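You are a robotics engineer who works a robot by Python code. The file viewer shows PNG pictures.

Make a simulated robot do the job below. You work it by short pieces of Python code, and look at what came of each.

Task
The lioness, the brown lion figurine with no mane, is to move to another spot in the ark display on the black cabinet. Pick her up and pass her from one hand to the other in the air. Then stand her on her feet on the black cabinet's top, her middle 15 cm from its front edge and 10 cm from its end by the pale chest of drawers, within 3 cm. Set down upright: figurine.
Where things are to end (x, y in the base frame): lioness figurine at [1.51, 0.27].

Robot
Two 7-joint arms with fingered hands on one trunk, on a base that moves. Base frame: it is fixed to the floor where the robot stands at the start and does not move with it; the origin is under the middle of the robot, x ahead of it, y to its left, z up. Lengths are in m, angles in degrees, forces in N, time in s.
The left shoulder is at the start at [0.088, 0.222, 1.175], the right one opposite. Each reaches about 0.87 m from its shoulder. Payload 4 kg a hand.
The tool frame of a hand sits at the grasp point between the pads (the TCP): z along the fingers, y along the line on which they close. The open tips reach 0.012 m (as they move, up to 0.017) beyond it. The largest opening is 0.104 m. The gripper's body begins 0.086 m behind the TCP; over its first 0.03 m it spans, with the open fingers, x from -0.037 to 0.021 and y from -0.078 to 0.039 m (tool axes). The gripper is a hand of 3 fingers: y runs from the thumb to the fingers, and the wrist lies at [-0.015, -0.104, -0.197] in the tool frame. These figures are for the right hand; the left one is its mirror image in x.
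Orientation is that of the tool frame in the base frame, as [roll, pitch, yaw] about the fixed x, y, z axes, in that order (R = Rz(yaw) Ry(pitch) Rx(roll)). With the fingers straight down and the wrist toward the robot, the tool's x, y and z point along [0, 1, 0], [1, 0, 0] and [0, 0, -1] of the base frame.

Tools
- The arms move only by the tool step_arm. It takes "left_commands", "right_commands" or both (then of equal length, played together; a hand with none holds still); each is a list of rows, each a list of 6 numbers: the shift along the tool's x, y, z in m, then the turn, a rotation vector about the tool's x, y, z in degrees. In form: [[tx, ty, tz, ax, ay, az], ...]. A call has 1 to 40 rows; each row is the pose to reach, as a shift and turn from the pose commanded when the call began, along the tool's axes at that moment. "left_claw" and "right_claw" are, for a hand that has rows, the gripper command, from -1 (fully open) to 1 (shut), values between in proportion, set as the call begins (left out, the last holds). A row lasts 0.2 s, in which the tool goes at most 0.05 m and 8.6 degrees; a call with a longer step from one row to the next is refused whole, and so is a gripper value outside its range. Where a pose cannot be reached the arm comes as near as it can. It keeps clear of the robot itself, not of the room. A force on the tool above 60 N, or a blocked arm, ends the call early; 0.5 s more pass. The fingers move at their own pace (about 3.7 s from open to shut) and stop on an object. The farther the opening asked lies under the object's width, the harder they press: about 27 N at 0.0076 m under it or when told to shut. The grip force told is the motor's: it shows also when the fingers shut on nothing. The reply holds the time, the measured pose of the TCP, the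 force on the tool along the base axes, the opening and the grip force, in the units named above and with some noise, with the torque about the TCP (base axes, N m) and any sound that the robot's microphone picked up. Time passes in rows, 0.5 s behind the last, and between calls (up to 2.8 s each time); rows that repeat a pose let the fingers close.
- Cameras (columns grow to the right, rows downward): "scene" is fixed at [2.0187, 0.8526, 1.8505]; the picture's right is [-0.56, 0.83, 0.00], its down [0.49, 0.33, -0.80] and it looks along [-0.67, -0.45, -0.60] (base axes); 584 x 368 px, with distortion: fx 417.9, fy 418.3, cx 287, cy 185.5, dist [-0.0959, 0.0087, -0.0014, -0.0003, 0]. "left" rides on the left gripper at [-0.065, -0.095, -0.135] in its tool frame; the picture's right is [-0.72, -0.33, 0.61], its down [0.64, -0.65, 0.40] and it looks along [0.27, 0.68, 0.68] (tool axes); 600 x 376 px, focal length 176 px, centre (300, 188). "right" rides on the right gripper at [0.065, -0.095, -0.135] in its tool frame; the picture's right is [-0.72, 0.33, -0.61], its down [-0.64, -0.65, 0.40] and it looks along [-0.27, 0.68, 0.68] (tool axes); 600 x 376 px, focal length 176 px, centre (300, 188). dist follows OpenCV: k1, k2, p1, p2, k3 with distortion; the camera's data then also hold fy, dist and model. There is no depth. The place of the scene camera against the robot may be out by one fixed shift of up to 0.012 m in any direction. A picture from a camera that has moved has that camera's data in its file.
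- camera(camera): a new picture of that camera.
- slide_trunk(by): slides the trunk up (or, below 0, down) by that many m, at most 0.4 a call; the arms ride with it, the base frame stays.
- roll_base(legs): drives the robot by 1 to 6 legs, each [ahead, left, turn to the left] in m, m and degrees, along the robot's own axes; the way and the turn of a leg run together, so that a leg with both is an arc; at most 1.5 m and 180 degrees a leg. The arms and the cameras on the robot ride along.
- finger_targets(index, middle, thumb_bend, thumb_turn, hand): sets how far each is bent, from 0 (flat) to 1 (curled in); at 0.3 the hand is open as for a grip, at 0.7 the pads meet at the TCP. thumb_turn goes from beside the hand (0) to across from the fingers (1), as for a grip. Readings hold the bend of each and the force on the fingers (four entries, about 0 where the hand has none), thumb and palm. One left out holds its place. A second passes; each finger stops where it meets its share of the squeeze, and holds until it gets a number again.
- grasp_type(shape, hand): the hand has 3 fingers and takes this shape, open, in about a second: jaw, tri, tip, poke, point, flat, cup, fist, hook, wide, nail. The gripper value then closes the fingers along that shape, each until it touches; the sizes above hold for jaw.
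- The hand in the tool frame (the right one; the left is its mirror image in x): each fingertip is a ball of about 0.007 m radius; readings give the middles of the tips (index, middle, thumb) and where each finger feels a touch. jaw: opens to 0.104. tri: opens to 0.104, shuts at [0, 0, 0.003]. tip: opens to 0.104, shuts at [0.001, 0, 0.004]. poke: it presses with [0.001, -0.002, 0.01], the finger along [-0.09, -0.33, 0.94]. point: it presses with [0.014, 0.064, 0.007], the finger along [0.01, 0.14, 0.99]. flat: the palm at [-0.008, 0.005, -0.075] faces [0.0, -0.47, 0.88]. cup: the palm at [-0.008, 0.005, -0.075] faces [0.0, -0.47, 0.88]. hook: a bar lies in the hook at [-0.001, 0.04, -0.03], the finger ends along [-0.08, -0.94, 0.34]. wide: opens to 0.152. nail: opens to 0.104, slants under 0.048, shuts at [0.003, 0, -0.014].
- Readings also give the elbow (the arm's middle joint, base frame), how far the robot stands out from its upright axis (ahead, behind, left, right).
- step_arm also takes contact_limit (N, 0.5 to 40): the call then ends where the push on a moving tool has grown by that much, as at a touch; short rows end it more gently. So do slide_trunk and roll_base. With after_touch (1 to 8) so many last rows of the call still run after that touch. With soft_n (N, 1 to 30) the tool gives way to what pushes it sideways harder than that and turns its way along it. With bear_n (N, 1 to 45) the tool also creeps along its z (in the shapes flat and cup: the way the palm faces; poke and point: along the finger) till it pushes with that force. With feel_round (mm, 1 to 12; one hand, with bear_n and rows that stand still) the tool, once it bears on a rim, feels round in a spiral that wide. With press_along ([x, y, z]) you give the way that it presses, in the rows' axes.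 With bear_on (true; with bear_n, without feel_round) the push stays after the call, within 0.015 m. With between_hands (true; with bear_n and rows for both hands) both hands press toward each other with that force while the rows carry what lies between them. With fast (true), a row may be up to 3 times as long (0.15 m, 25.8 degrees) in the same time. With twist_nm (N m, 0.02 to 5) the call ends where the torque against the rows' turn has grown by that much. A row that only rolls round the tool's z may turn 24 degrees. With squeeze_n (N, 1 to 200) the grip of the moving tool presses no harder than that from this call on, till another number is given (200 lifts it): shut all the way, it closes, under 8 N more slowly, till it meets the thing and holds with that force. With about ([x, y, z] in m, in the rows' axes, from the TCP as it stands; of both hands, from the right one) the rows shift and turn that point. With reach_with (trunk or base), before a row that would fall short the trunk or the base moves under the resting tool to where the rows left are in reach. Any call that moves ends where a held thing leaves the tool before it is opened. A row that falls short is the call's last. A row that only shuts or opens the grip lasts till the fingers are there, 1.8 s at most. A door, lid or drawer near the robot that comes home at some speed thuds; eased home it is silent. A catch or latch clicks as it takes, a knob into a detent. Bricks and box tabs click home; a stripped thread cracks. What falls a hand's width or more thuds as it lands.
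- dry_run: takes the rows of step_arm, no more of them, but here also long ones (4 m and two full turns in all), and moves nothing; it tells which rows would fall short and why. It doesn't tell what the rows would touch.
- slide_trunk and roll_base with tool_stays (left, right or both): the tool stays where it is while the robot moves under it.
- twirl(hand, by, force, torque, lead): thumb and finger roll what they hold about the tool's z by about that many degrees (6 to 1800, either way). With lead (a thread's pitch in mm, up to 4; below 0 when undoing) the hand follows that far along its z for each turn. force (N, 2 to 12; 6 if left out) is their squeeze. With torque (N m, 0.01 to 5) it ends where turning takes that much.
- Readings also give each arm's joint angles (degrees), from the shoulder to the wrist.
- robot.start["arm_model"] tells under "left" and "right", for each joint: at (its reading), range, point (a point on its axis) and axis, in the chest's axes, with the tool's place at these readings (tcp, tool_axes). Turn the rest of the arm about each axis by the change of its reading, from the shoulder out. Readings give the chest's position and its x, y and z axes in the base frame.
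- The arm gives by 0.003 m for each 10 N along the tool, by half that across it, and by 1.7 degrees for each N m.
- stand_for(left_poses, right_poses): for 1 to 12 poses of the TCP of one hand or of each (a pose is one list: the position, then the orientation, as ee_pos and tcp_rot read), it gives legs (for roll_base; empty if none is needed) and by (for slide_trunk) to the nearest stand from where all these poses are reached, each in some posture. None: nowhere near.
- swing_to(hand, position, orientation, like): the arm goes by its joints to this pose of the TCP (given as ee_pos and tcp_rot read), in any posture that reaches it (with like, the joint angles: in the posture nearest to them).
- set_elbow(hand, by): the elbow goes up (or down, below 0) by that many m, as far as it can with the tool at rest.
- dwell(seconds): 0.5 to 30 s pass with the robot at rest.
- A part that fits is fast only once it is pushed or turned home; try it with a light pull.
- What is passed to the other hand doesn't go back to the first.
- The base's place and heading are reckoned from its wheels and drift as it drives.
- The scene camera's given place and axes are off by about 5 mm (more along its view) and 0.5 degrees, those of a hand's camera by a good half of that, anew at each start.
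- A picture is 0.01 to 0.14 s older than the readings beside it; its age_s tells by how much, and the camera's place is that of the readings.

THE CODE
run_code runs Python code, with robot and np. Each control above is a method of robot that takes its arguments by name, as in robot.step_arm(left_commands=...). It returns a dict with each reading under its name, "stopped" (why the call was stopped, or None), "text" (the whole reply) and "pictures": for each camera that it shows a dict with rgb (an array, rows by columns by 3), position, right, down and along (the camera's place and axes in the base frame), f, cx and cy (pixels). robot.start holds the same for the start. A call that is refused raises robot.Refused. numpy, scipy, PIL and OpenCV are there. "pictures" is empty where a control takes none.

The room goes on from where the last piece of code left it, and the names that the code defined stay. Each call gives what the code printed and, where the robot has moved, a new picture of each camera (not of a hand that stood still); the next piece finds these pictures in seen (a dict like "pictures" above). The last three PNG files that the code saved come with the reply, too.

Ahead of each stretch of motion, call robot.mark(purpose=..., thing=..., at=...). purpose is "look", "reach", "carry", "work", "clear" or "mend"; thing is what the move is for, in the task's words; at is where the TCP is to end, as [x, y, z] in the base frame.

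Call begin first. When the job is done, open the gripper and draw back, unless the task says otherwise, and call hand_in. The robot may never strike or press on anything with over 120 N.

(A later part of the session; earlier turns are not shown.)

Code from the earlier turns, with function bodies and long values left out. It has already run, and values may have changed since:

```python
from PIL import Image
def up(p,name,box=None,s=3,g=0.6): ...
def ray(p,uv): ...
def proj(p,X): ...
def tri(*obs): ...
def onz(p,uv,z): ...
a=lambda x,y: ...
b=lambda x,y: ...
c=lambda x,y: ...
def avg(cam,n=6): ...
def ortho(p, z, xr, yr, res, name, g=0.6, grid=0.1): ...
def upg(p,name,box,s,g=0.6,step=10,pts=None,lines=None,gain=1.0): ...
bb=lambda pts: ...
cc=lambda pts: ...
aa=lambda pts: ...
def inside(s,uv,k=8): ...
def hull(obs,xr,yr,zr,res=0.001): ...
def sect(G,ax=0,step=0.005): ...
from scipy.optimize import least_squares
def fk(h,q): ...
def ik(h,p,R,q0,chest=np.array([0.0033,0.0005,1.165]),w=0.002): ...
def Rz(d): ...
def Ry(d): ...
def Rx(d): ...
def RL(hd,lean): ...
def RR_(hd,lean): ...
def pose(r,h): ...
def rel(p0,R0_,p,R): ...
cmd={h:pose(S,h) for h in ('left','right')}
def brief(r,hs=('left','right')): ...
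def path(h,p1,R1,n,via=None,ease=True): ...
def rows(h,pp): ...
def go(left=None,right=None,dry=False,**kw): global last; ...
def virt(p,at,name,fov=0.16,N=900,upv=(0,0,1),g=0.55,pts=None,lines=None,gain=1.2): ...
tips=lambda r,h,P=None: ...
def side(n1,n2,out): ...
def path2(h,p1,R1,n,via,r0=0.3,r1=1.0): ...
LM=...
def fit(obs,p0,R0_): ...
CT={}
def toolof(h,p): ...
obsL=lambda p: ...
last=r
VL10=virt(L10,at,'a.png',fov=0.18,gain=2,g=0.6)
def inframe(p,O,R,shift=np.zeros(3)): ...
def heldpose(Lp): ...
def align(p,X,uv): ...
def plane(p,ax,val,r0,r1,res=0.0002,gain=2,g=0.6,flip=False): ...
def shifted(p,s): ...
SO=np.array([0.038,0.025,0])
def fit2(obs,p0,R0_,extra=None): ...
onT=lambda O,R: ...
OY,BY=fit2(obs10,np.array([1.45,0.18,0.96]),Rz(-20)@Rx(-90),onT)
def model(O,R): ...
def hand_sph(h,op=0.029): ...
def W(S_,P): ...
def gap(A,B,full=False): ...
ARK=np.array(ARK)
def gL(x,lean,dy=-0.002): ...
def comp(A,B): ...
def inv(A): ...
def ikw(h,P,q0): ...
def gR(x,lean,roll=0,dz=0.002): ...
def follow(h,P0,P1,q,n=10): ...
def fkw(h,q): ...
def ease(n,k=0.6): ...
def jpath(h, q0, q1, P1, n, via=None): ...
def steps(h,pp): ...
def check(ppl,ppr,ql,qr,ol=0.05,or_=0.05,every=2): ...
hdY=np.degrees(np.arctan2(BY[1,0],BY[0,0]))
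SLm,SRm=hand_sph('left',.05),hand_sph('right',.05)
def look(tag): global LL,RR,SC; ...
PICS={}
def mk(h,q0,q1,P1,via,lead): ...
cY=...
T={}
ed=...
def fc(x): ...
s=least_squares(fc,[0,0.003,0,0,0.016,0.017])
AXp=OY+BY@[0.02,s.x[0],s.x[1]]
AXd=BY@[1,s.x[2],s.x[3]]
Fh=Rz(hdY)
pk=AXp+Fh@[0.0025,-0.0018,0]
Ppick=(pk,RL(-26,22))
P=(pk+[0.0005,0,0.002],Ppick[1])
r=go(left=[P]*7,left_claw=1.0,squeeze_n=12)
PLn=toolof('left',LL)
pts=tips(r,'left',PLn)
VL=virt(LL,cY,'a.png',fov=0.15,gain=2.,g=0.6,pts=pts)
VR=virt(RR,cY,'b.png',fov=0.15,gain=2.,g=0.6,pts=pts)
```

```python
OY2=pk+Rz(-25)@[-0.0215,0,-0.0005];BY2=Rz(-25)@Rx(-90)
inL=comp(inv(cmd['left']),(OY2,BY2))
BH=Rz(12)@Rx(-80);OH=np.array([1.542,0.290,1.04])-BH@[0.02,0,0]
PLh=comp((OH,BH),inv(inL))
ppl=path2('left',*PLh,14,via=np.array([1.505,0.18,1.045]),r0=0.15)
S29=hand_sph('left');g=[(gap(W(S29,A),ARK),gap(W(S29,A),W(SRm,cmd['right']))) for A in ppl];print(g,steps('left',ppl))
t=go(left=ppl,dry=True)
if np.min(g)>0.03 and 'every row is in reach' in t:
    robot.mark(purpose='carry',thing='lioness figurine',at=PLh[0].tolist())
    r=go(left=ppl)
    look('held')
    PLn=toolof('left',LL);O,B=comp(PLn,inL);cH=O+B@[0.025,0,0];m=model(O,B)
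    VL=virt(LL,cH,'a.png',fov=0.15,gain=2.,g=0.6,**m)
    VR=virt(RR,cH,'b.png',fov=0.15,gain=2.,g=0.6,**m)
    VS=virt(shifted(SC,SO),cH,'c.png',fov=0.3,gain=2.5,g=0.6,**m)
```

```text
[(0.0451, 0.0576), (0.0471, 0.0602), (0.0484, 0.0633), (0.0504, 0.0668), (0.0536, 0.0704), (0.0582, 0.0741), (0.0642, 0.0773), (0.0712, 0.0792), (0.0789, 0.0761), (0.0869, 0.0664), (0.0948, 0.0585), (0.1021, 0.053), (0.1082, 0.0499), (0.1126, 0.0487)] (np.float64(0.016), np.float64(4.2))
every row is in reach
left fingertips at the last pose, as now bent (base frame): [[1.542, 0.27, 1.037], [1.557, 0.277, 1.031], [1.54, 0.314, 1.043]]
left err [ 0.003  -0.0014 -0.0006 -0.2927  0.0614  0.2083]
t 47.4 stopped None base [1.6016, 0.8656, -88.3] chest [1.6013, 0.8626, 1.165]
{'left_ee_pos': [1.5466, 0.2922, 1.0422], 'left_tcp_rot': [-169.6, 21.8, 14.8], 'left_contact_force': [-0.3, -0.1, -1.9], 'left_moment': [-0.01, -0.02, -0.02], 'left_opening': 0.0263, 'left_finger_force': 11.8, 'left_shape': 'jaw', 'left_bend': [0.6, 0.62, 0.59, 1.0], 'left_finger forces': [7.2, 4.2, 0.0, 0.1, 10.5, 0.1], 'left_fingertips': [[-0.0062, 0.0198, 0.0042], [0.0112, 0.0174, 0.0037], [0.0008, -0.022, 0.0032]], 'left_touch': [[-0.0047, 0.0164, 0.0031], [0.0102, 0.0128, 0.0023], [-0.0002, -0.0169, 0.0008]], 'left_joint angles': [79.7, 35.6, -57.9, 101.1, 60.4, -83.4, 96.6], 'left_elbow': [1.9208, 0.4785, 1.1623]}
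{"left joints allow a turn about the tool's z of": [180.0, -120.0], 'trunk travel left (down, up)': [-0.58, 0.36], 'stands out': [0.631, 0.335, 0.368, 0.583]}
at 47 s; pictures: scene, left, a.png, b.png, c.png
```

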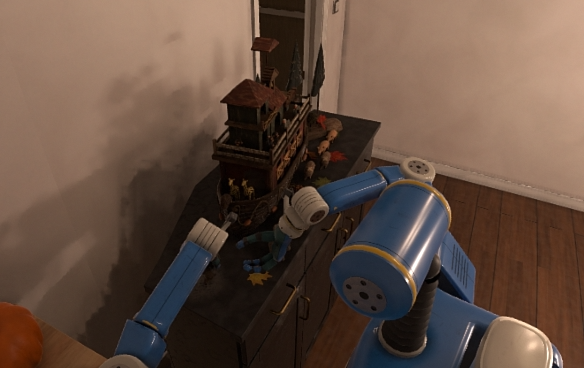

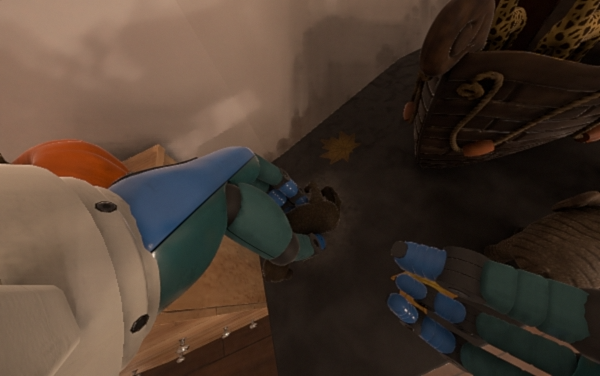

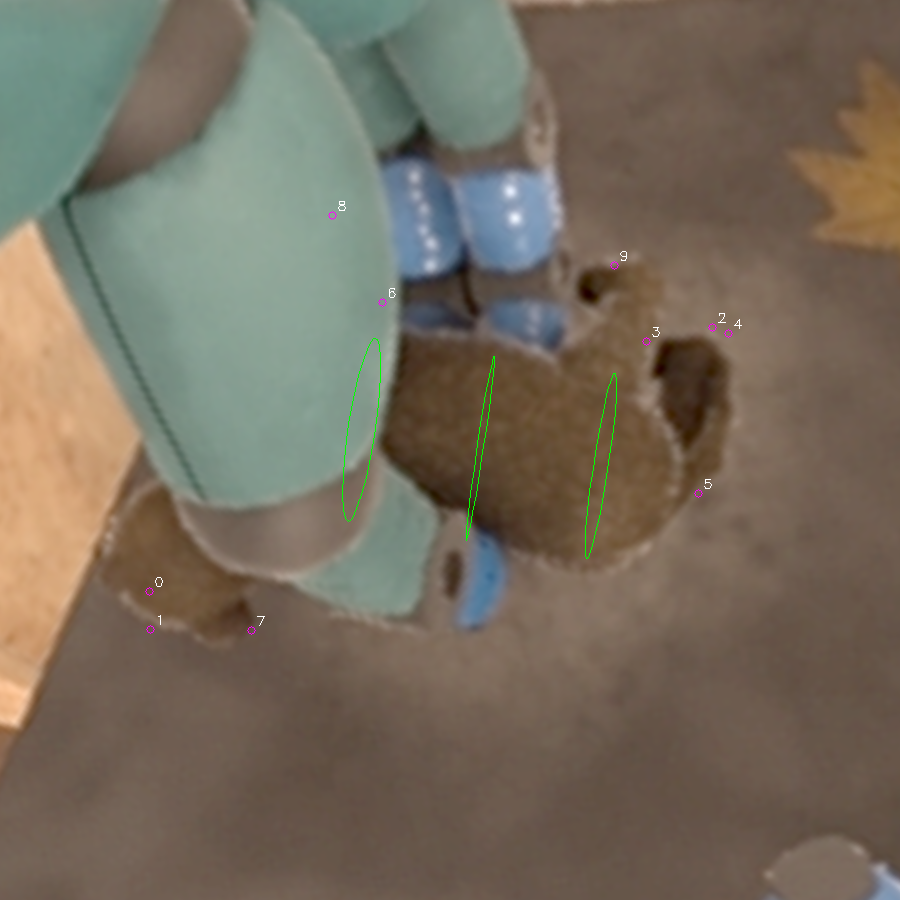

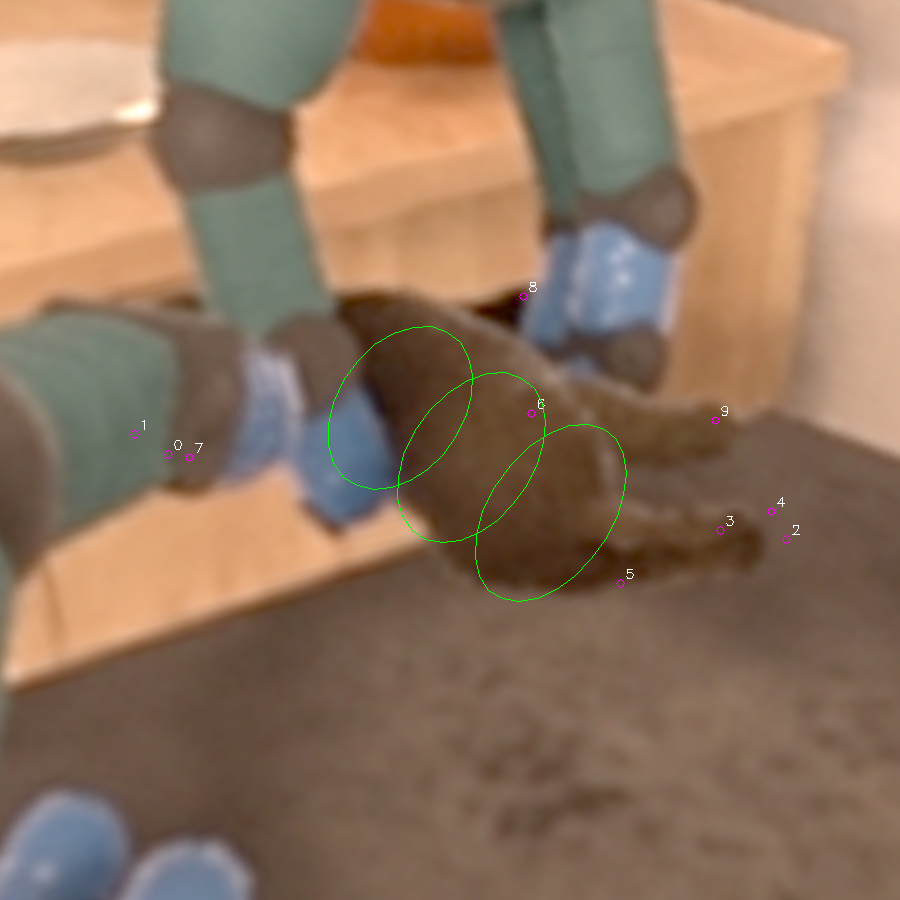

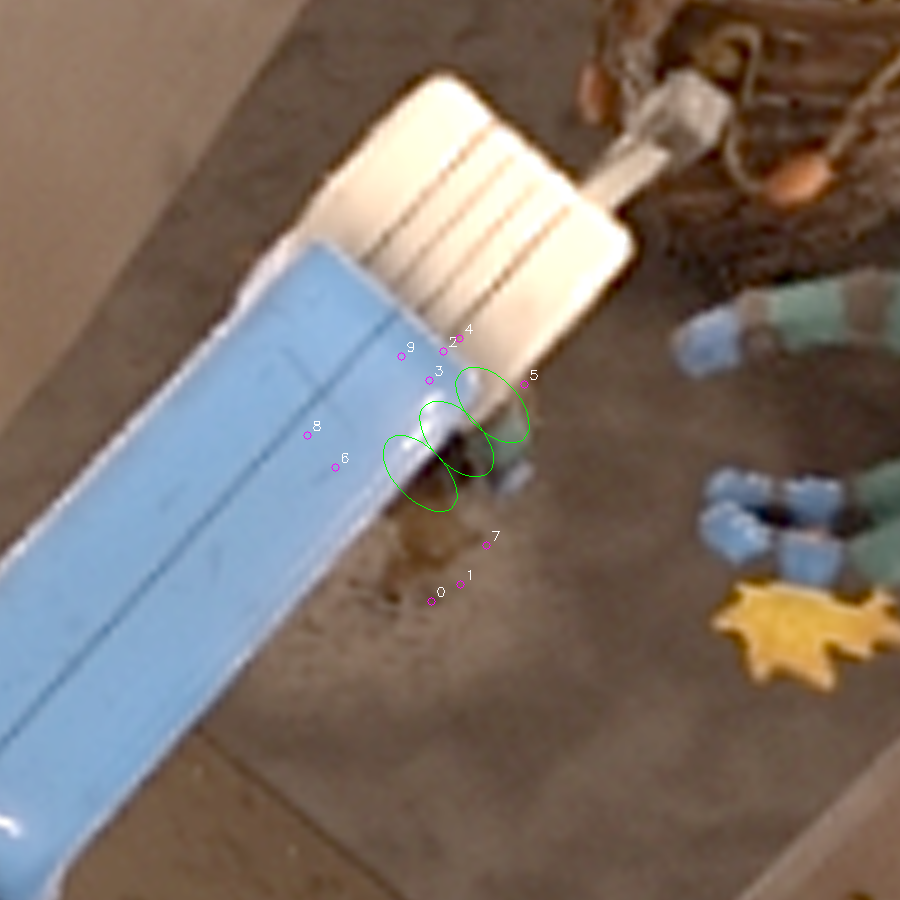

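```python
LM['ear']=np.array([0.048,0.005,0.040])
VLh,VRh=VL,VR
def cyl(edges,rad=0.0168,w=0.6):
    def f(O,R):
        p=O+R@[0.02,-0.001,-0.0005];d=R[:,0];e=[]
        for V,uv in edges:
            o,v=ray(V,uv);nn=np.cross(d,v);nn/=np.linalg.norm(nn);e.append(w*1000*(abs((o-p)@nn)-rad))
        return e
    return f
PRn=toolof('right',RR)
print('left tips in VR',proj(VR,np.array(tips(last,'left',PLn))).round())
obsH=[(VL,'hr',(600,283),.7),(VL,'tail',(718,352),.7),(VL,'ear',(232,628),1),(VR,'hock',(752,550),.7),(VR,'fr',(520,305),.5),(VL,'gap',(686,455),.4)]
edH=[(VL,(420,332)),(VL,(490,337)),(VL,(540,560)),(VR,(470,315)),(VR,(530,355)),(VR,(420,520)),(VR,(455,565))]
Oh,Bh=fit2(obsH,*comp(PLn,inL),cyl(edH))
print('left TCP in lioness frame',comp(inv((Oh,Bh)),PLn)[0].round(4),comp(inv((Oh,Bh)),PLn)[1].round(2),sep='\n')
print('left tips',[(Bh.T@(t-Oh)).round(4) for t in tips(last,'left',PLn)])
for x in (0.010,0.013,0.016):
  for ln,ro in ((-30,0),(-30,6),(-35,6),(-35,12)):
    G_=comp((Oh,Bh),gR(x,ln,ro));print(x,ln,ro,gap(W(S29,PLn),W(hand_sph('right'),G_),True),min(gap(W(S29,PLn),W(SRm,(G_[0]-k*G_[1][:,2],G_[1]))) for k in np.linspace(0,0.05,11)),np.round(rel(*PRn,*G_),3))
G_=comp((Oh,Bh),gR(0.013,-32,6))
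m=model(Oh,Bh);m['pts']=m['pts']+tips(last,'right',G_)+tips(last,'right',PRn)
virt(LL,cH+[-0.02,0.02,0],'a.png',fov=0.2,gain=2.,g=0.6,**m);virt(RR,cH,'b.png',fov=0.17,gain=2.,g=0.6,**m)
```

```text
left tips in VR [[579. 452.]
 [503. 444.]
 [351. 488.]]
res mm [0.3 0.9 1.  1.2 0.5 2.3] [-0.7 -0.1  0.4 -0.3 -0.5 -0.5  0.8] rot [12.7  0.2 -0.9]
left TCP in lioness frame
[ 0.0198  0.0019 -0.0016]
[[ 0.92 -0.01 -0.39]
 [ 0.38 -0.22  0.9 ]
 [-0.1  -0.98 -0.2 ]]
left tips [array([ 0.0122, -0.001 , -0.0212]), array([ 0.0285,  0.0056, -0.0204]), array([0.0196, 0.0099, 0.0191])]
0.01 -30 0 (np.float64(0.0037), (np.int64(46), np.int64(24))) 0.0063 [ 8.000e-03 -3.000e-03  8.500e-02 -5.322e+00  2.470e-01  4.143e+00]
0.01 -30 6 (np.float64(0.0015), (np.int64(46), np.int64(24))) 0.0042 [ 8.0000e-03 -3.0000e-03  8.5000e-02 -1.0512e+01  1.9900e-01  7.1550e+00]
0.01 -35 6 (np.float64(0.0008), (np.int64(46), np.int64(24))) 0.0045 [ 8.0000e-03 -3.0000e-03  8.5000e-02 -1.0193e+01 -4.7810e+00  7.6080e+00]
0.01 -35 12 (np.float64(-0.0015), (np.int64(46), np.int64(24))) 0.0024 [ 8.0000e-03 -3.0000e-03  8.5000e-02 -1.5248e+01 -4.8060e+00  1.0843e+01]
0.013 -30 0 (np.float64(0.0041), (np.int64(46), np.int64(24))) 0.0059 [ 6.000e-03 -3.000e-03  8.700e-02 -5.322e+00  2.470e-01  4.143e+00]
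0.013 -30 6 (np.float64(0.0019), (np.int64(46), np.int64(24))) 0.0037 [ 6.0000e-03 -3.0000e-03  8.7000e-02 -1.0512e+01  1.9900e-01  7.1550e+00]
0.013 -35 6 (np.float64(0.0012), (np.int64(46), np.int64(24))) 0.0038 [ 6.0000e-03 -3.0000e-03  8.7000e-02 -1.0193e+01 -4.7810e+00  7.6080e+00]
0.013 -35 12 (np.float64(-0.001), (np.int64(46), np.int64(24))) 0.0018 [ 6.0000e-03 -3.0000e-03  8.7000e-02 -1.5248e+01 -4.8060e+00  1.0843e+01]
0.016 -30 0 (np.float64(0.005), (np.int64(46), np.int64(24))) 0.0056 [ 3.000e-03 -3.000e-03  8.800e-02 -5.322e+00  2.470e-01  4.143e+00]
0.016 -30 6 (np.float64(0.0029), (np.int64(46), np.int64(24))) 0.0036 [ 3.0000e-03 -3.0000e-03  8.8000e-02 -1.0512e+01  1.9900e-01  7.1550e+00]
0.016 -35 6 (np.float64(0.0021), (np.int64(46), np.int64(24))) 0.0036 [ 3.0000e-03 -3.0000e-03  8.8000e-02 -1.0193e+01 -4.7810e+00  7.6080e+00]
0.016 -35 12 (np.float64(-0.0), (np.int64(46), np.int64(24))) 0.0016 [ 3.0000e-03 -3.0000e-03  8.8000e-02 -1.5248e+01 -4.8060e+00  1.0843e+01]
at 47 s; pictures: a.png, b.png
```

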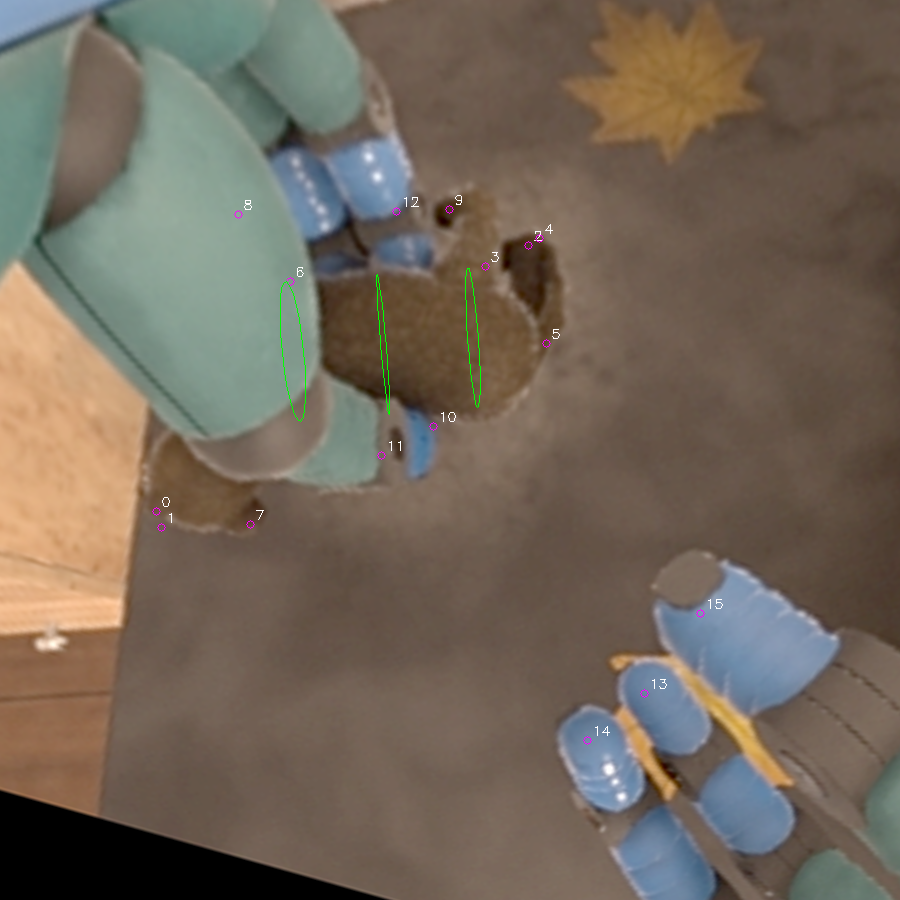

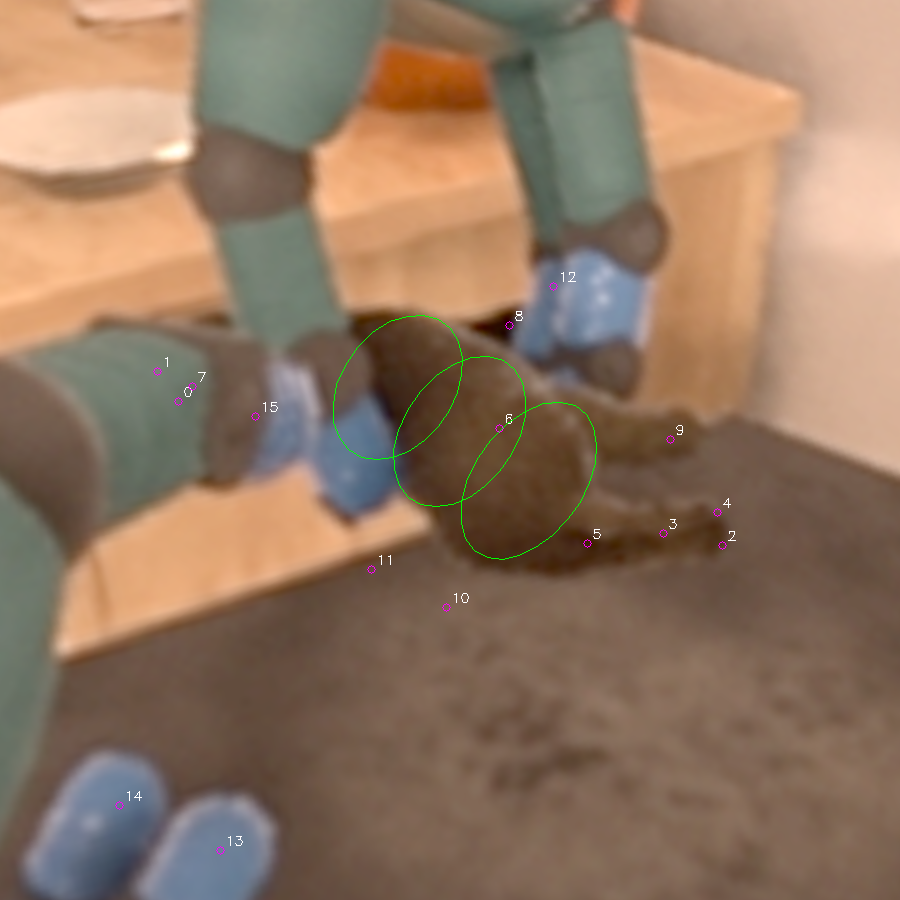

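```python
opts=[]
for x in (0.011,0.013,0.015):
  for ln in (-30,-34):
    for ro in (-9,-6,-3,0):
        G_=comp((Oh,Bh),gR(x,ln,ro,dz=0.001));opts.append((gap(W(S29,PLn),W(hand_sph('right'),G_)),x,ln,ro))
print(sorted(opts,reverse=True))
G_=comp((Oh,Bh),gR(0.013,-33,-4,dz=0.001));print(gap(W(S29,PLn),W(hand_sph('right'),G_)),gap(W(SRm,G_),ARK))
Pm=(G_[0]-0.04*G_[1][:,2],G_[1])
pp=path('right',*Pm,5)
if 'every row is in reach' in go(right=pp+[G_],dry=True):
    robot.mark(purpose='reach',thing='lioness figurine, passed from the left hand to the right',at=G_[0].tolist())
    r=go(right=pp,right_claw=0.02);brief(r,['left'])
    look('near')
    PLn2=toolof('left',LL);PRn=toolof('right',RR);print(np.round(rel(*PLn,*PLn2),4),np.round(rel(*Pm,*PRn),4))
    inL=comp(inv(PLn),(Oh,Bh));O,B=comp(PLn2,inL)
    m=model(O,B);m['pts']=m['pts']+tips(last,'right',G_)+tips(last,'right',PRn)
    VL=virt(LL,cH,'a.png',fov=0.15,gain=2.,g=0.6,**m);VR=virt(RR,cH,'b.png',fov=0.15,gain=2.,g=0.6,**m)
```

```text
[(0.0084, 0.015, -30, -9), (0.008, 0.013, -30, -9), (0.0079, 0.015, -34, -9), (0.0077, 0.011, -30, -9), (0.0074, 0.015, -30, -6), (0.0074, 0.013, -34, -9), (0.007, 0.013, -30, -6), (0.007, 0.011, -34, -9), (0.0069, 0.015, -34, -6), (0.0067, 0.011, -30, -6), (0.0065, 0.013, -34, -6), (0.0064, 0.015, -30, -3), (0.0061, 0.011, -34, -6), (0.0059, 0.013, -30, -3), (0.0058, 0.015, -34, -3), (0.0056, 0.011, -30, -3), (0.0054, 0.013, -34, -3), (0.0053, 0.015, -30, 0), (0.0051, 0.011, -34, -3), (0.0048, 0.015, -34, 0), (0.0048, 0.013, -30, 0), (0.0045, 0.011, -30, 0), (0.0043, 0.013, -34, 0), (0.004, 0.011, -34, 0)]
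0.0059 0.0147
every row is in reach
right fingertips at the last pose, as now bent (base frame): [[1.538, 0.295, 1.013], [1.549, 0.307, 1.016], [1.544, 0.28, 1.075]]
right err [-0.0018  0.      0.001   0.1518  0.1164  0.3255]
t 48.9 stopped None base [1.6016, 0.8656, -88.3] chest [1.6015, 0.8621, 1.165]
{'right_ee_pos': [1.5132, 0.3174, 1.0545], 'right_tcp_rot': [-105.1, 10.9, -137.1], 'right_contact_force': [0.8, -0.1, 0.0], 'right_moment': [0.01, -0.01, 0.03], 'right_opening': 0.0499, 'right_finger_force': 0.1, 'right_shape': 'jaw', 'right_bend': [0.51, 0.51, 0.5, 1.0], 'right_finger forces': [0.0, 0.0, 0.0, 0.0, 0.0, 0.1], 'right_fingertips': [[0.0062, 0.0325, 0.0037], [-0.01, 0.0314, 0.0037], [-0.0007, -0.0325, 0.0037]], 'right_joint angles': [56.9, 74.2, -45.5, 126.2, -93.5, 58.6, 27.2], 'right_elbow': [1.1184, 0.5905, 1.1681]}
{"right joints allow a turn about the tool's z of": [260.0, -70.0], 'trunk travel left (down, up)': [-0.58, 0.36], 'stands out': [0.631, 0.335, 0.368, 0.563]}
t 48.9 stopped None base [1.6016, 0.8656, -88.3] chest [1.6015, 0.8621, 1.165]
{'left_ee_pos': [1.5464, 0.2922, 1.0419], 'left_tcp_rot': [-169.6, 21.8, 14.8], 'left_contact_force': [-0.4, -0.5, -1.1], 'left_moment': [-0.01, 0.03, 0.01], 'left_opening': 0.0263, 'left_finger_force': 12.0, 'left_shape': 'jaw', 'left_bend': [0.6, 0.62, 0.59, 1.0], 'left_finger forces': [7.2, 4.1, 0.0, 0.0, 10.5, 0.1], 'left_fingertips': [[-0.0062, 0.0198, 0.0042], [0.0112, 0.0174, 0.0037], [0.0008, -0.022, 0.0032]], 'left_touch': [[-0.0054, 0.0166, 0.0028], [0.0097, 0.013, 0.002], [-0.0004, -0.0169, 0.0013]], 'left_joint angles': [79.7, 35.5, -57.9, 101.2, 60.5, -83.4, 96.5], 'left_elbow': [1.9201, 0.4778, 1.1683]}
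{"right joints allow a turn about the tool's z of": [260.0, -70.0], 'trunk travel left (down, up)': [-0.58, 0.36], 'stands out': [0.631, 0.335, 0.368, 0.563]}
[-0.0001 -0.0001  0.0003  0.0893  0.0721  0.0577] [-0.0016 -0.0005  0.0008  0.2638 -0.1303  0.138 ]
at 49 s; pictures: scene, right, a.png, b.png
```

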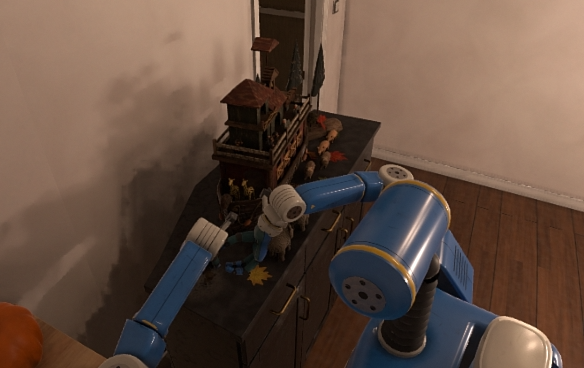

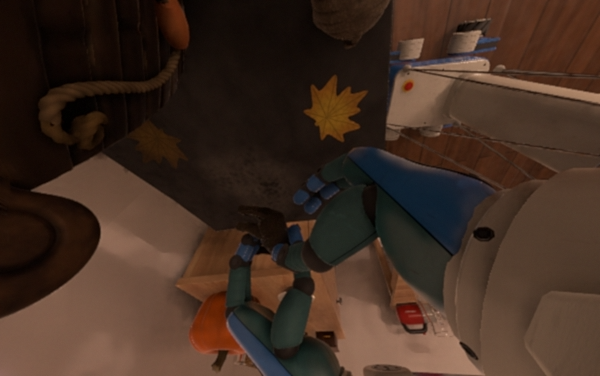

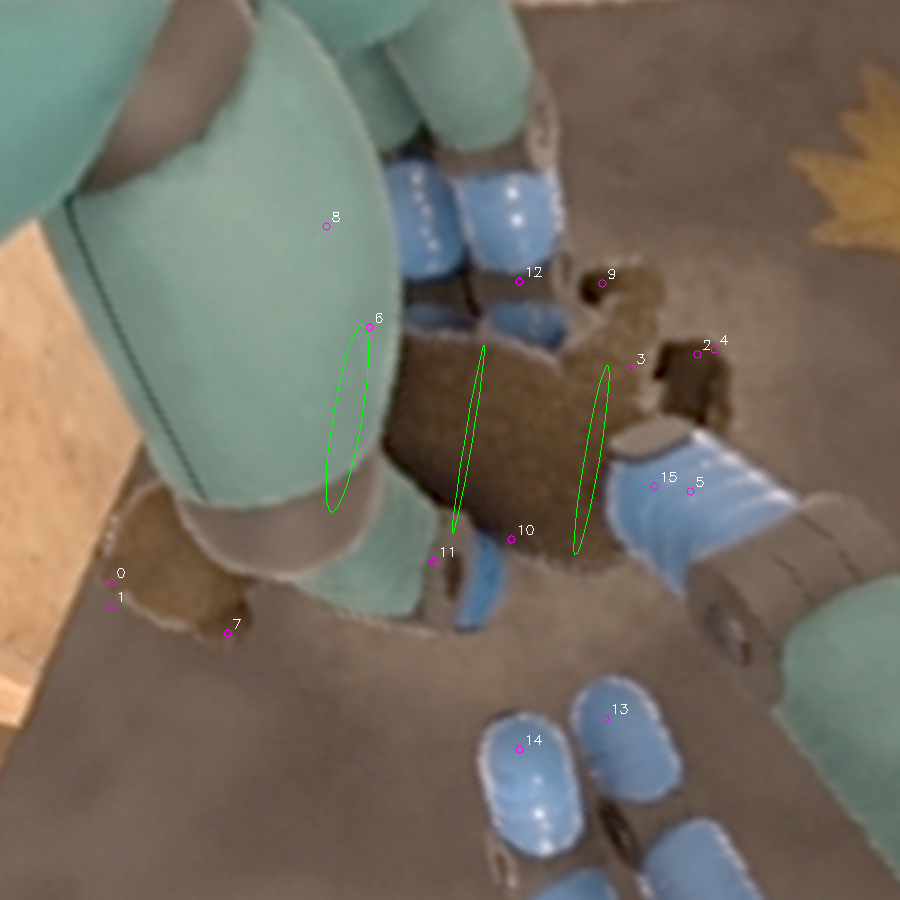

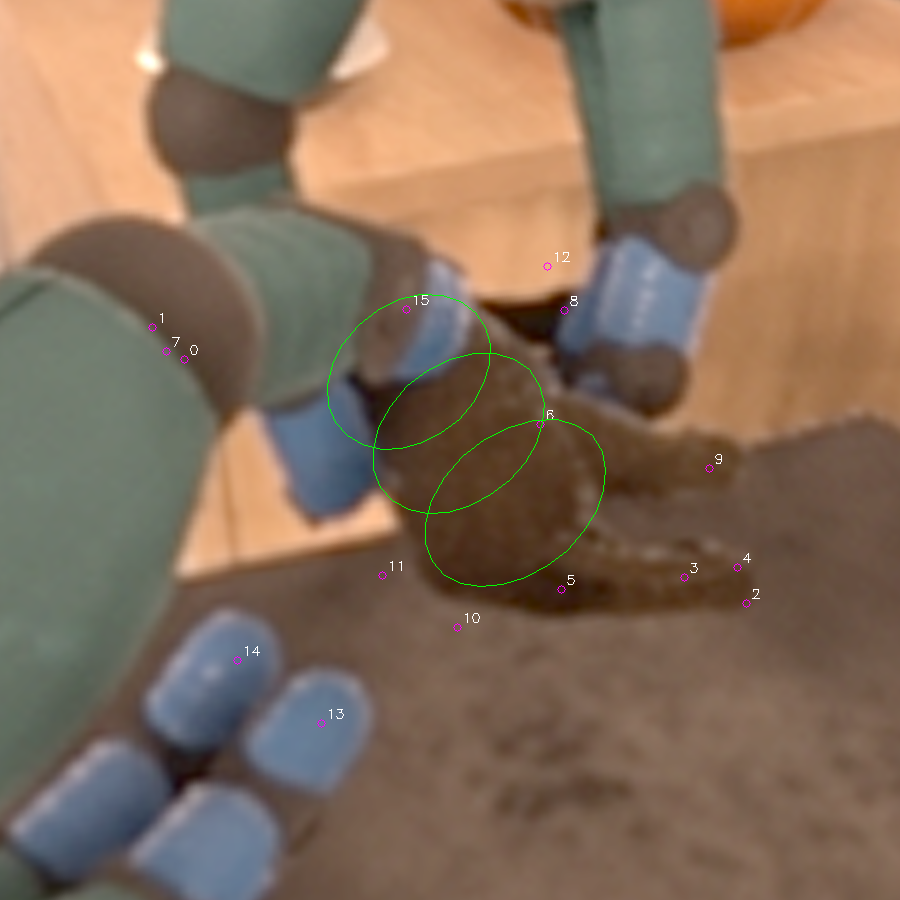

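```python
Rpre=PICS['pre'][1];Lh=PICS['held'][0]
# knob as an upright disc with rounded rim, fitted to its outline in several pictures
out=[(RR,[(100,235),(90,210),(60,196),(88,270),(50,300),(15,315)]),(Rpre,[(94,245),(82,226),(80,272),(45,294),(10,302)]),(Lh,[(421,60),(428,28),(445,2),(470,45),(488,8)])]
def fk_(x):
    c_=x[:3];R=Rz(x[5]);A=np.diag([1/x[3],1/x[4],1/x[3]])@R.T;e=[]
    for p,us in out:
        for uv in us:
            o,d=ray(p,uv);o=A@(o-c_);d=A@d;d/=np.linalg.norm(d);e.append(25*(np.linalg.norm(o-d*(o@d))-1))
    return np.r_[e,(x[5]-12)*0.1,(x[4]-0.012)*200]
s=least_squares(fk_,[1.42,0.245,1.146,0.025,0.012,12]);print(s.x.round(4),s.fun.round(1))
KN=s.x[:3];print('cam now',RR['position'],np.linalg.norm(RR['position']-KN))
for ln,ro in ((-33,-4),(-30,-6),(-28,-6),(-30,-3)):
    G2=comp((O,B),gR(0.014,ln,ro,dz=0.001));cpos=G2[0]+G2[1]@CT['right'][0];print(ln,ro,cpos.round(3),(cpos-KN).round(3),np.linalg.norm(cpos-KN).round(3),gap(W(SRm,G2),ARK,True),gap(W(S29,PLn2),W(hand_sph('right'),G2)))
```

```text
[1.41800e+00 2.37800e-01 1.13820e+00 2.13000e-02 1.22000e-02 2.94083e+01] [-0.4 -0.  -1.7  0.7  0.8  0.4  1.1  1.4 -0.3 -0.9 -1.9 -1.2  0.5  0.7
 -0.8  0.9  1.7  0. ]
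cam now [1.3766 0.3345 1.1672] 0.10910093422406654
-33 -4 [1.404 0.308 1.157] [-0.014  0.07   0.019] 0.074 (np.float64(0.0148), (np.int64(70), np.int64(0))) 0.0061
-30 -6 [1.406 0.319 1.157] [-0.012  0.081  0.019] 0.084 (np.float64(0.0249), (np.int64(70), np.int64(0))) 0.0072
-28 -6 [1.408 0.323 1.158] [-0.01   0.085  0.02 ] 0.088 (np.float64(0.0292), (np.int64(70), np.int64(0))) 0.0075
-30 -3 [1.407 0.313 1.16 ] [-0.011  0.075  0.022] 0.078 (np.float64(0.0194), (np.int64(70), np.int64(0))) 0.0061
at 49 s; pictures: none, as the robot has not moved
```

```python
G_=comp((O,B),gR(0.014,-29,-6,dz=0.001))
Gc=(G_[0]+G_[1]@[0.0012,0.0003,-0.0003],G_[1])
r=go(right=path('right',*Gc,6),contact_limit=3.5);brief(r,['left'])
look('around2')
PLn2=toolof('left',LL);PRn=toolof('right',RR);O,B=comp(PLn2,inL);print(np.round(rel(*comp((O,B),gR(0.014,-29,-6,dz=0.001)),*PRn),4))
print('right tips',[(B.T@(t-O)).round(4) for t in tips(last,'right',PRn)],gap(W(S29,PLn2),W(hand_sph('right'),PRn)))
m=model(O,B);m['pts']=m['pts']+tips(last,'right',PRn)
VL=virt(LL,cH,'a.png',fov=0.15,gain=2.,g=0.6,**m);VR=virt(RR,cH,'b.png',fov=0.15,gain=2.,g=0.6,**m)
```

```text
right err [-3.500e-03 -1.000e-04  7.000e-04  1.432e-01 -3.890e-02  3.149e-01]
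t 51.0 stopped None base [1.6016, 0.8656, -88.3] chest [1.6025, 0.8644, 1.1641]
{'right_ee_pos': [1.5418, 0.2914, 1.0439], 'right_tcp_rot': [-104.0, 9.0, -140.7], 'right_contact_force': [-0.3, 0.6, -0.3], 'right_moment': [-0.02, 0.01, 0.01], 'right_opening': 0.0499, 'right_finger_force': 0.1, 'right_shape': 'jaw', 'right_bend': [0.51, 0.51, 0.5, 1.0], 'right_finger forces': [0.0, 0.1, 0.0, 0.1, 0.0, 0.0], 'right_fingertips': [[0.0062, 0.0325, 0.0037], [-0.01, 0.0314, 0.0037], [-0.0007, -0.0325, 0.0037]], 'right_joint angles': [60.1, 66.2, -49.6, 123.1, -104.8, 60.8, 35.9], 'right_elbow': [1.1478, 0.5577, 1.15]}
{"right joints allow a turn about the tool's z of": [250.0, -70.0], 'trunk travel left (down, up)': [-0.58, 0.36], 'stands out': [0.631, 0.335, 0.368, 0.537]}
t 51.0 stopped None base [1.6016, 0.8656, -88.3] chest [1.6025, 0.8644, 1.1641]
{'left_ee_pos': [1.5464, 0.2923, 1.042], 'left_tcp_rot': [-169.5, 21.7, 14.7], 'left_contact_force': [0.1, 0.1, 0.2], 'left_moment': [0.02, 0.02, -0.01], 'left_opening': 0.0263, 'left_finger_force': 12.4, 'left_shape': 'jaw', 'left_bend': [0.6, 0.62, 0.59, 1.0], 'left_finger forces': [7.1, 4.3, 0.0, 0.0, 10.5, 0.0], 'left_fingertips': [[-0.0062, 0.0198, 0.0042], [0.0112, 0.0174, 0.0037], [0.0008, -0.022, 0.0032]], 'left_touch': [[-0.005, 0.0162, 0.003], [0.0098, 0.0132, 0.0019], [-0.0001, -0.0179, 0.0008]], 'left_joint angles': [79.7, 35.5, -57.9, 101.2, 60.5, -83.4, 96.6], 'left_elbow': [1.9201, 0.4778, 1.1683]}
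{"right joints allow a turn about the tool's z of": [250.0, -70.0], 'trunk travel left (down, up)': [-0.58, 0.36], 'stands out': [0.631, 0.335, 0.368, 0.537]}
[-0.0019 -0.0006 -0.0011  0.1604 -0.0137  0.184 ]
right tips [array([ 0.0116,  0.0309, -0.0077]), array([0.0258, 0.0306, 0.0002]), array([ 0.0174, -0.0334,  0.0025])] 0.006
at 51 s; pictures: scene, right, a.png, b.png
```

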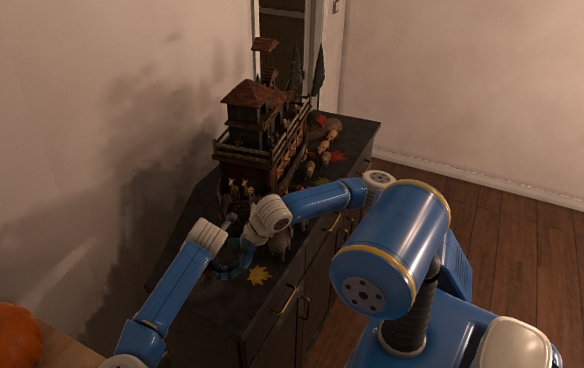

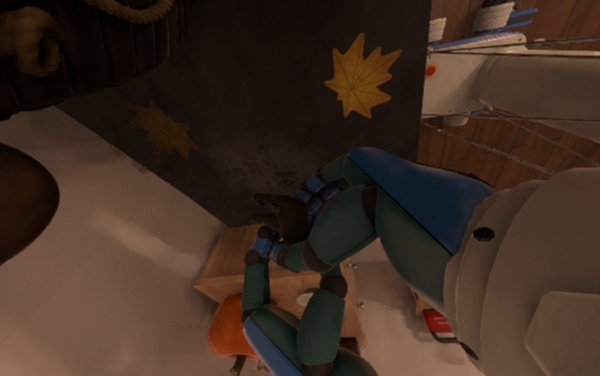

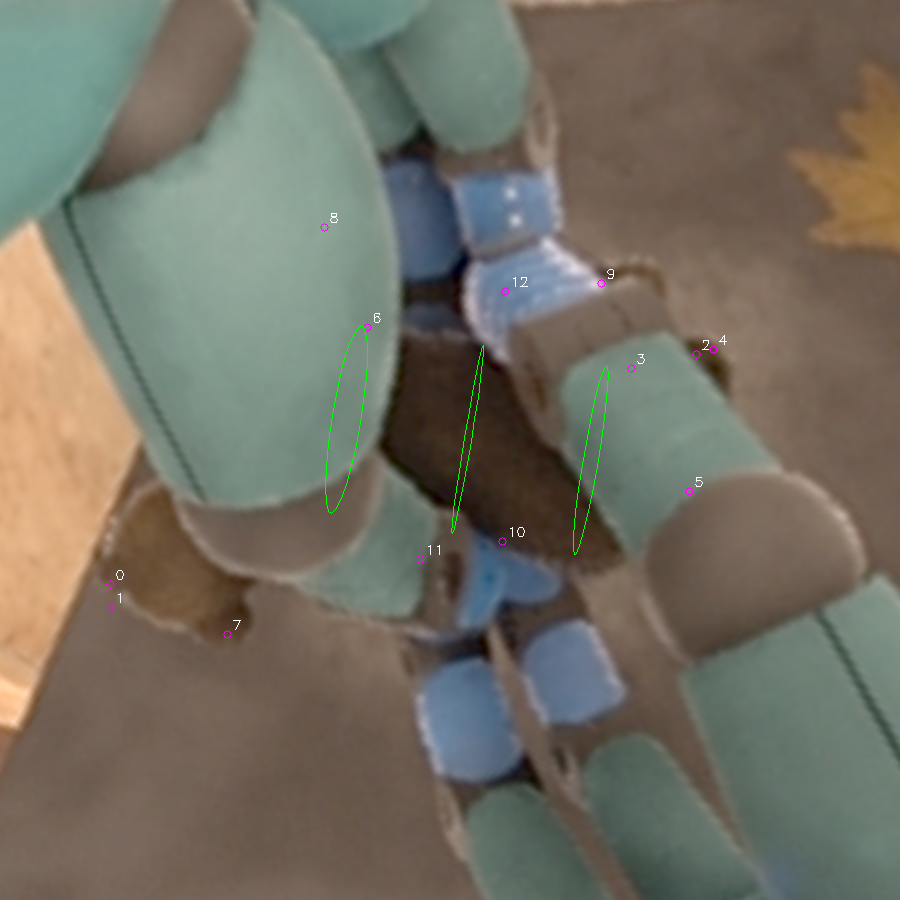

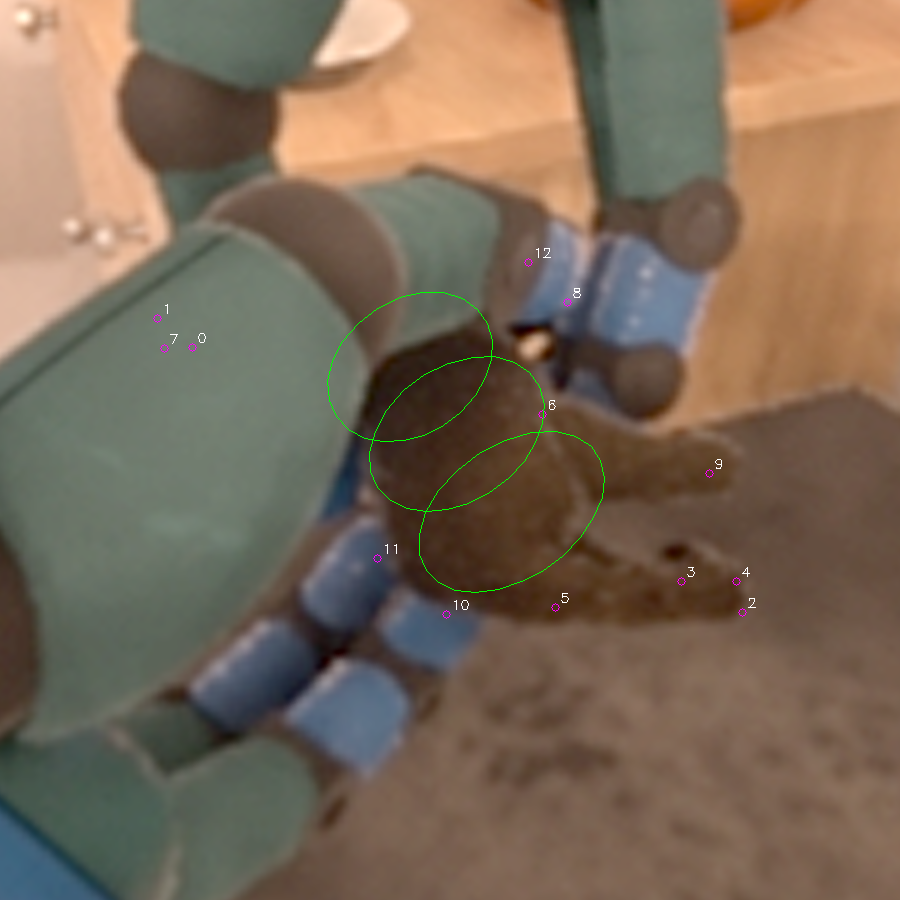

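```python
P=(cmd['right'][0]+cmd['right'][1]@[0.0006,0.0008,0.0014],cmd['right'][1])
r=go(right=[P]*9,right_claw=1.0,squeeze_n=12);brief(r,['left'])
look('both')
PLn2=toolof('left',LL);PRn=toolof('right',RR);O,B=comp(PLn2,inL)
print('right tips',[(B.T@(t-O)).round(4) for t in tips(last,'right',PRn)])
print('right touch',[None if t is None else (B.T@(PRn[0]+PRn[1]@t-O)).round(4) for t in last.get('right_touch',[])])
m=model(O,B);m['pts']=m['pts']+tips(last,'right',PRn)
VL=virt(LL,cH,'a.png',fov=0.15,gain=2.,g=0.6,**m);VR=virt(RR,cH,'b.png',fov=0.15,gain=2.,g=0.6,**m)
```

```text
right err [-2.700e-03  3.000e-04 -7.000e-04  1.432e-01 -3.890e-02  3.149e-01]
t 52.8 stopped None base [1.6016, 0.8656, -88.3] chest [1.6024, 0.8644, 1.1641]
{'right_ee_pos': [1.5407, 0.2909, 1.0425], 'right_tcp_rot': [-104.0, 9.0, -140.7], 'right_contact_force': [-0.6, -0.6, 0.8], 'right_mean force': [-0.06, -0.32, 0.1], 'right_moment': [0.02, -0.02, 0.04], 'right_opening': 0.028, 'right_finger_force': 8.7, 'right_shape': 'jaw', 'right_bend': [0.63, 0.6, 0.58, 1.0], 'right_finger forces': [4.3, 2.8, 0.0, 0.0, 6.8, 0.1], 'right_fingertips': [[0.0063, 0.0161, 0.0045], [-0.0108, 0.0203, 0.0029], [0.0007, -0.0227, 0.0032]], 'right_touch': [[0.0054, 0.0132, 0.0011], [-0.0106, 0.0151, 0.0046], [-0.0015, -0.0183, -0.0001]], 'right_joint angles': [60.0, 66.1, -49.7, 122.9, -104.9, 60.7, 35.7], 'right_elbow': [1.1436, 0.5576, 1.1481]}
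{"right joints allow a turn about the tool's z of": [250.0, -70.0], 'trunk travel left (down, up)': [-0.58, 0.36], 'stands out': [0.631, 0.335, 0.368, 0.537]}
t 52.8 stopped None base [1.6016, 0.8656, -88.3] chest [1.6024, 0.8644, 1.1641]
{'left_ee_pos': [1.5462, 0.2926, 1.0419], 'left_tcp_rot': [-169.5, 21.7, 14.7], 'left_contact_force': [-1.3, 0.2, -1.6], 'left_mean force': [0.23, 0.24, -1.23], 'left_moment': [-0.05, 0.04, -0.03], 'left_opening': 0.0263, 'left_finger_force': 12.2, 'left_shape': 'jaw', 'left_bend': [0.6, 0.62, 0.59, 1.0], 'left_finger forces': [6.6, 4.1, 0.0, 0.0, 10.9, 0.1], 'left_fingertips': [[-0.0062, 0.0198, 0.0042], [0.0112, 0.0174, 0.0037], [0.0012, -0.0242, 0.0034]], 'left_touch': [[-0.005, 0.016, 0.0033], [0.0101, 0.0121, 0.0021], [0.0011, -0.0181, 0.0013]], 'left_joint angles': [79.7, 35.5, -58.0, 101.2, 60.5, -83.4, 96.6], 'left_elbow': [1.9201, 0.4778, 1.1683]}
{"right joints allow a turn about the tool's z of": [250.0, -70.0], 'trunk travel left (down, up)': [-0.58, 0.36], 'stands out': [0.631, 0.335, 0.368, 0.537]}
right tips [array([ 0.0125,  0.0164, -0.0098]), array([ 0.0267,  0.0215, -0.0006]), array([ 0.0166, -0.0218, -0.0019])]
right touch [array([ 0.0116,  0.0139, -0.0061]), array([ 0.0273,  0.0162, -0.0016]), array([ 0.0169, -0.017 ,  0.0016])]
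at 53 s; pictures: scene, right, a.png, b.png
```

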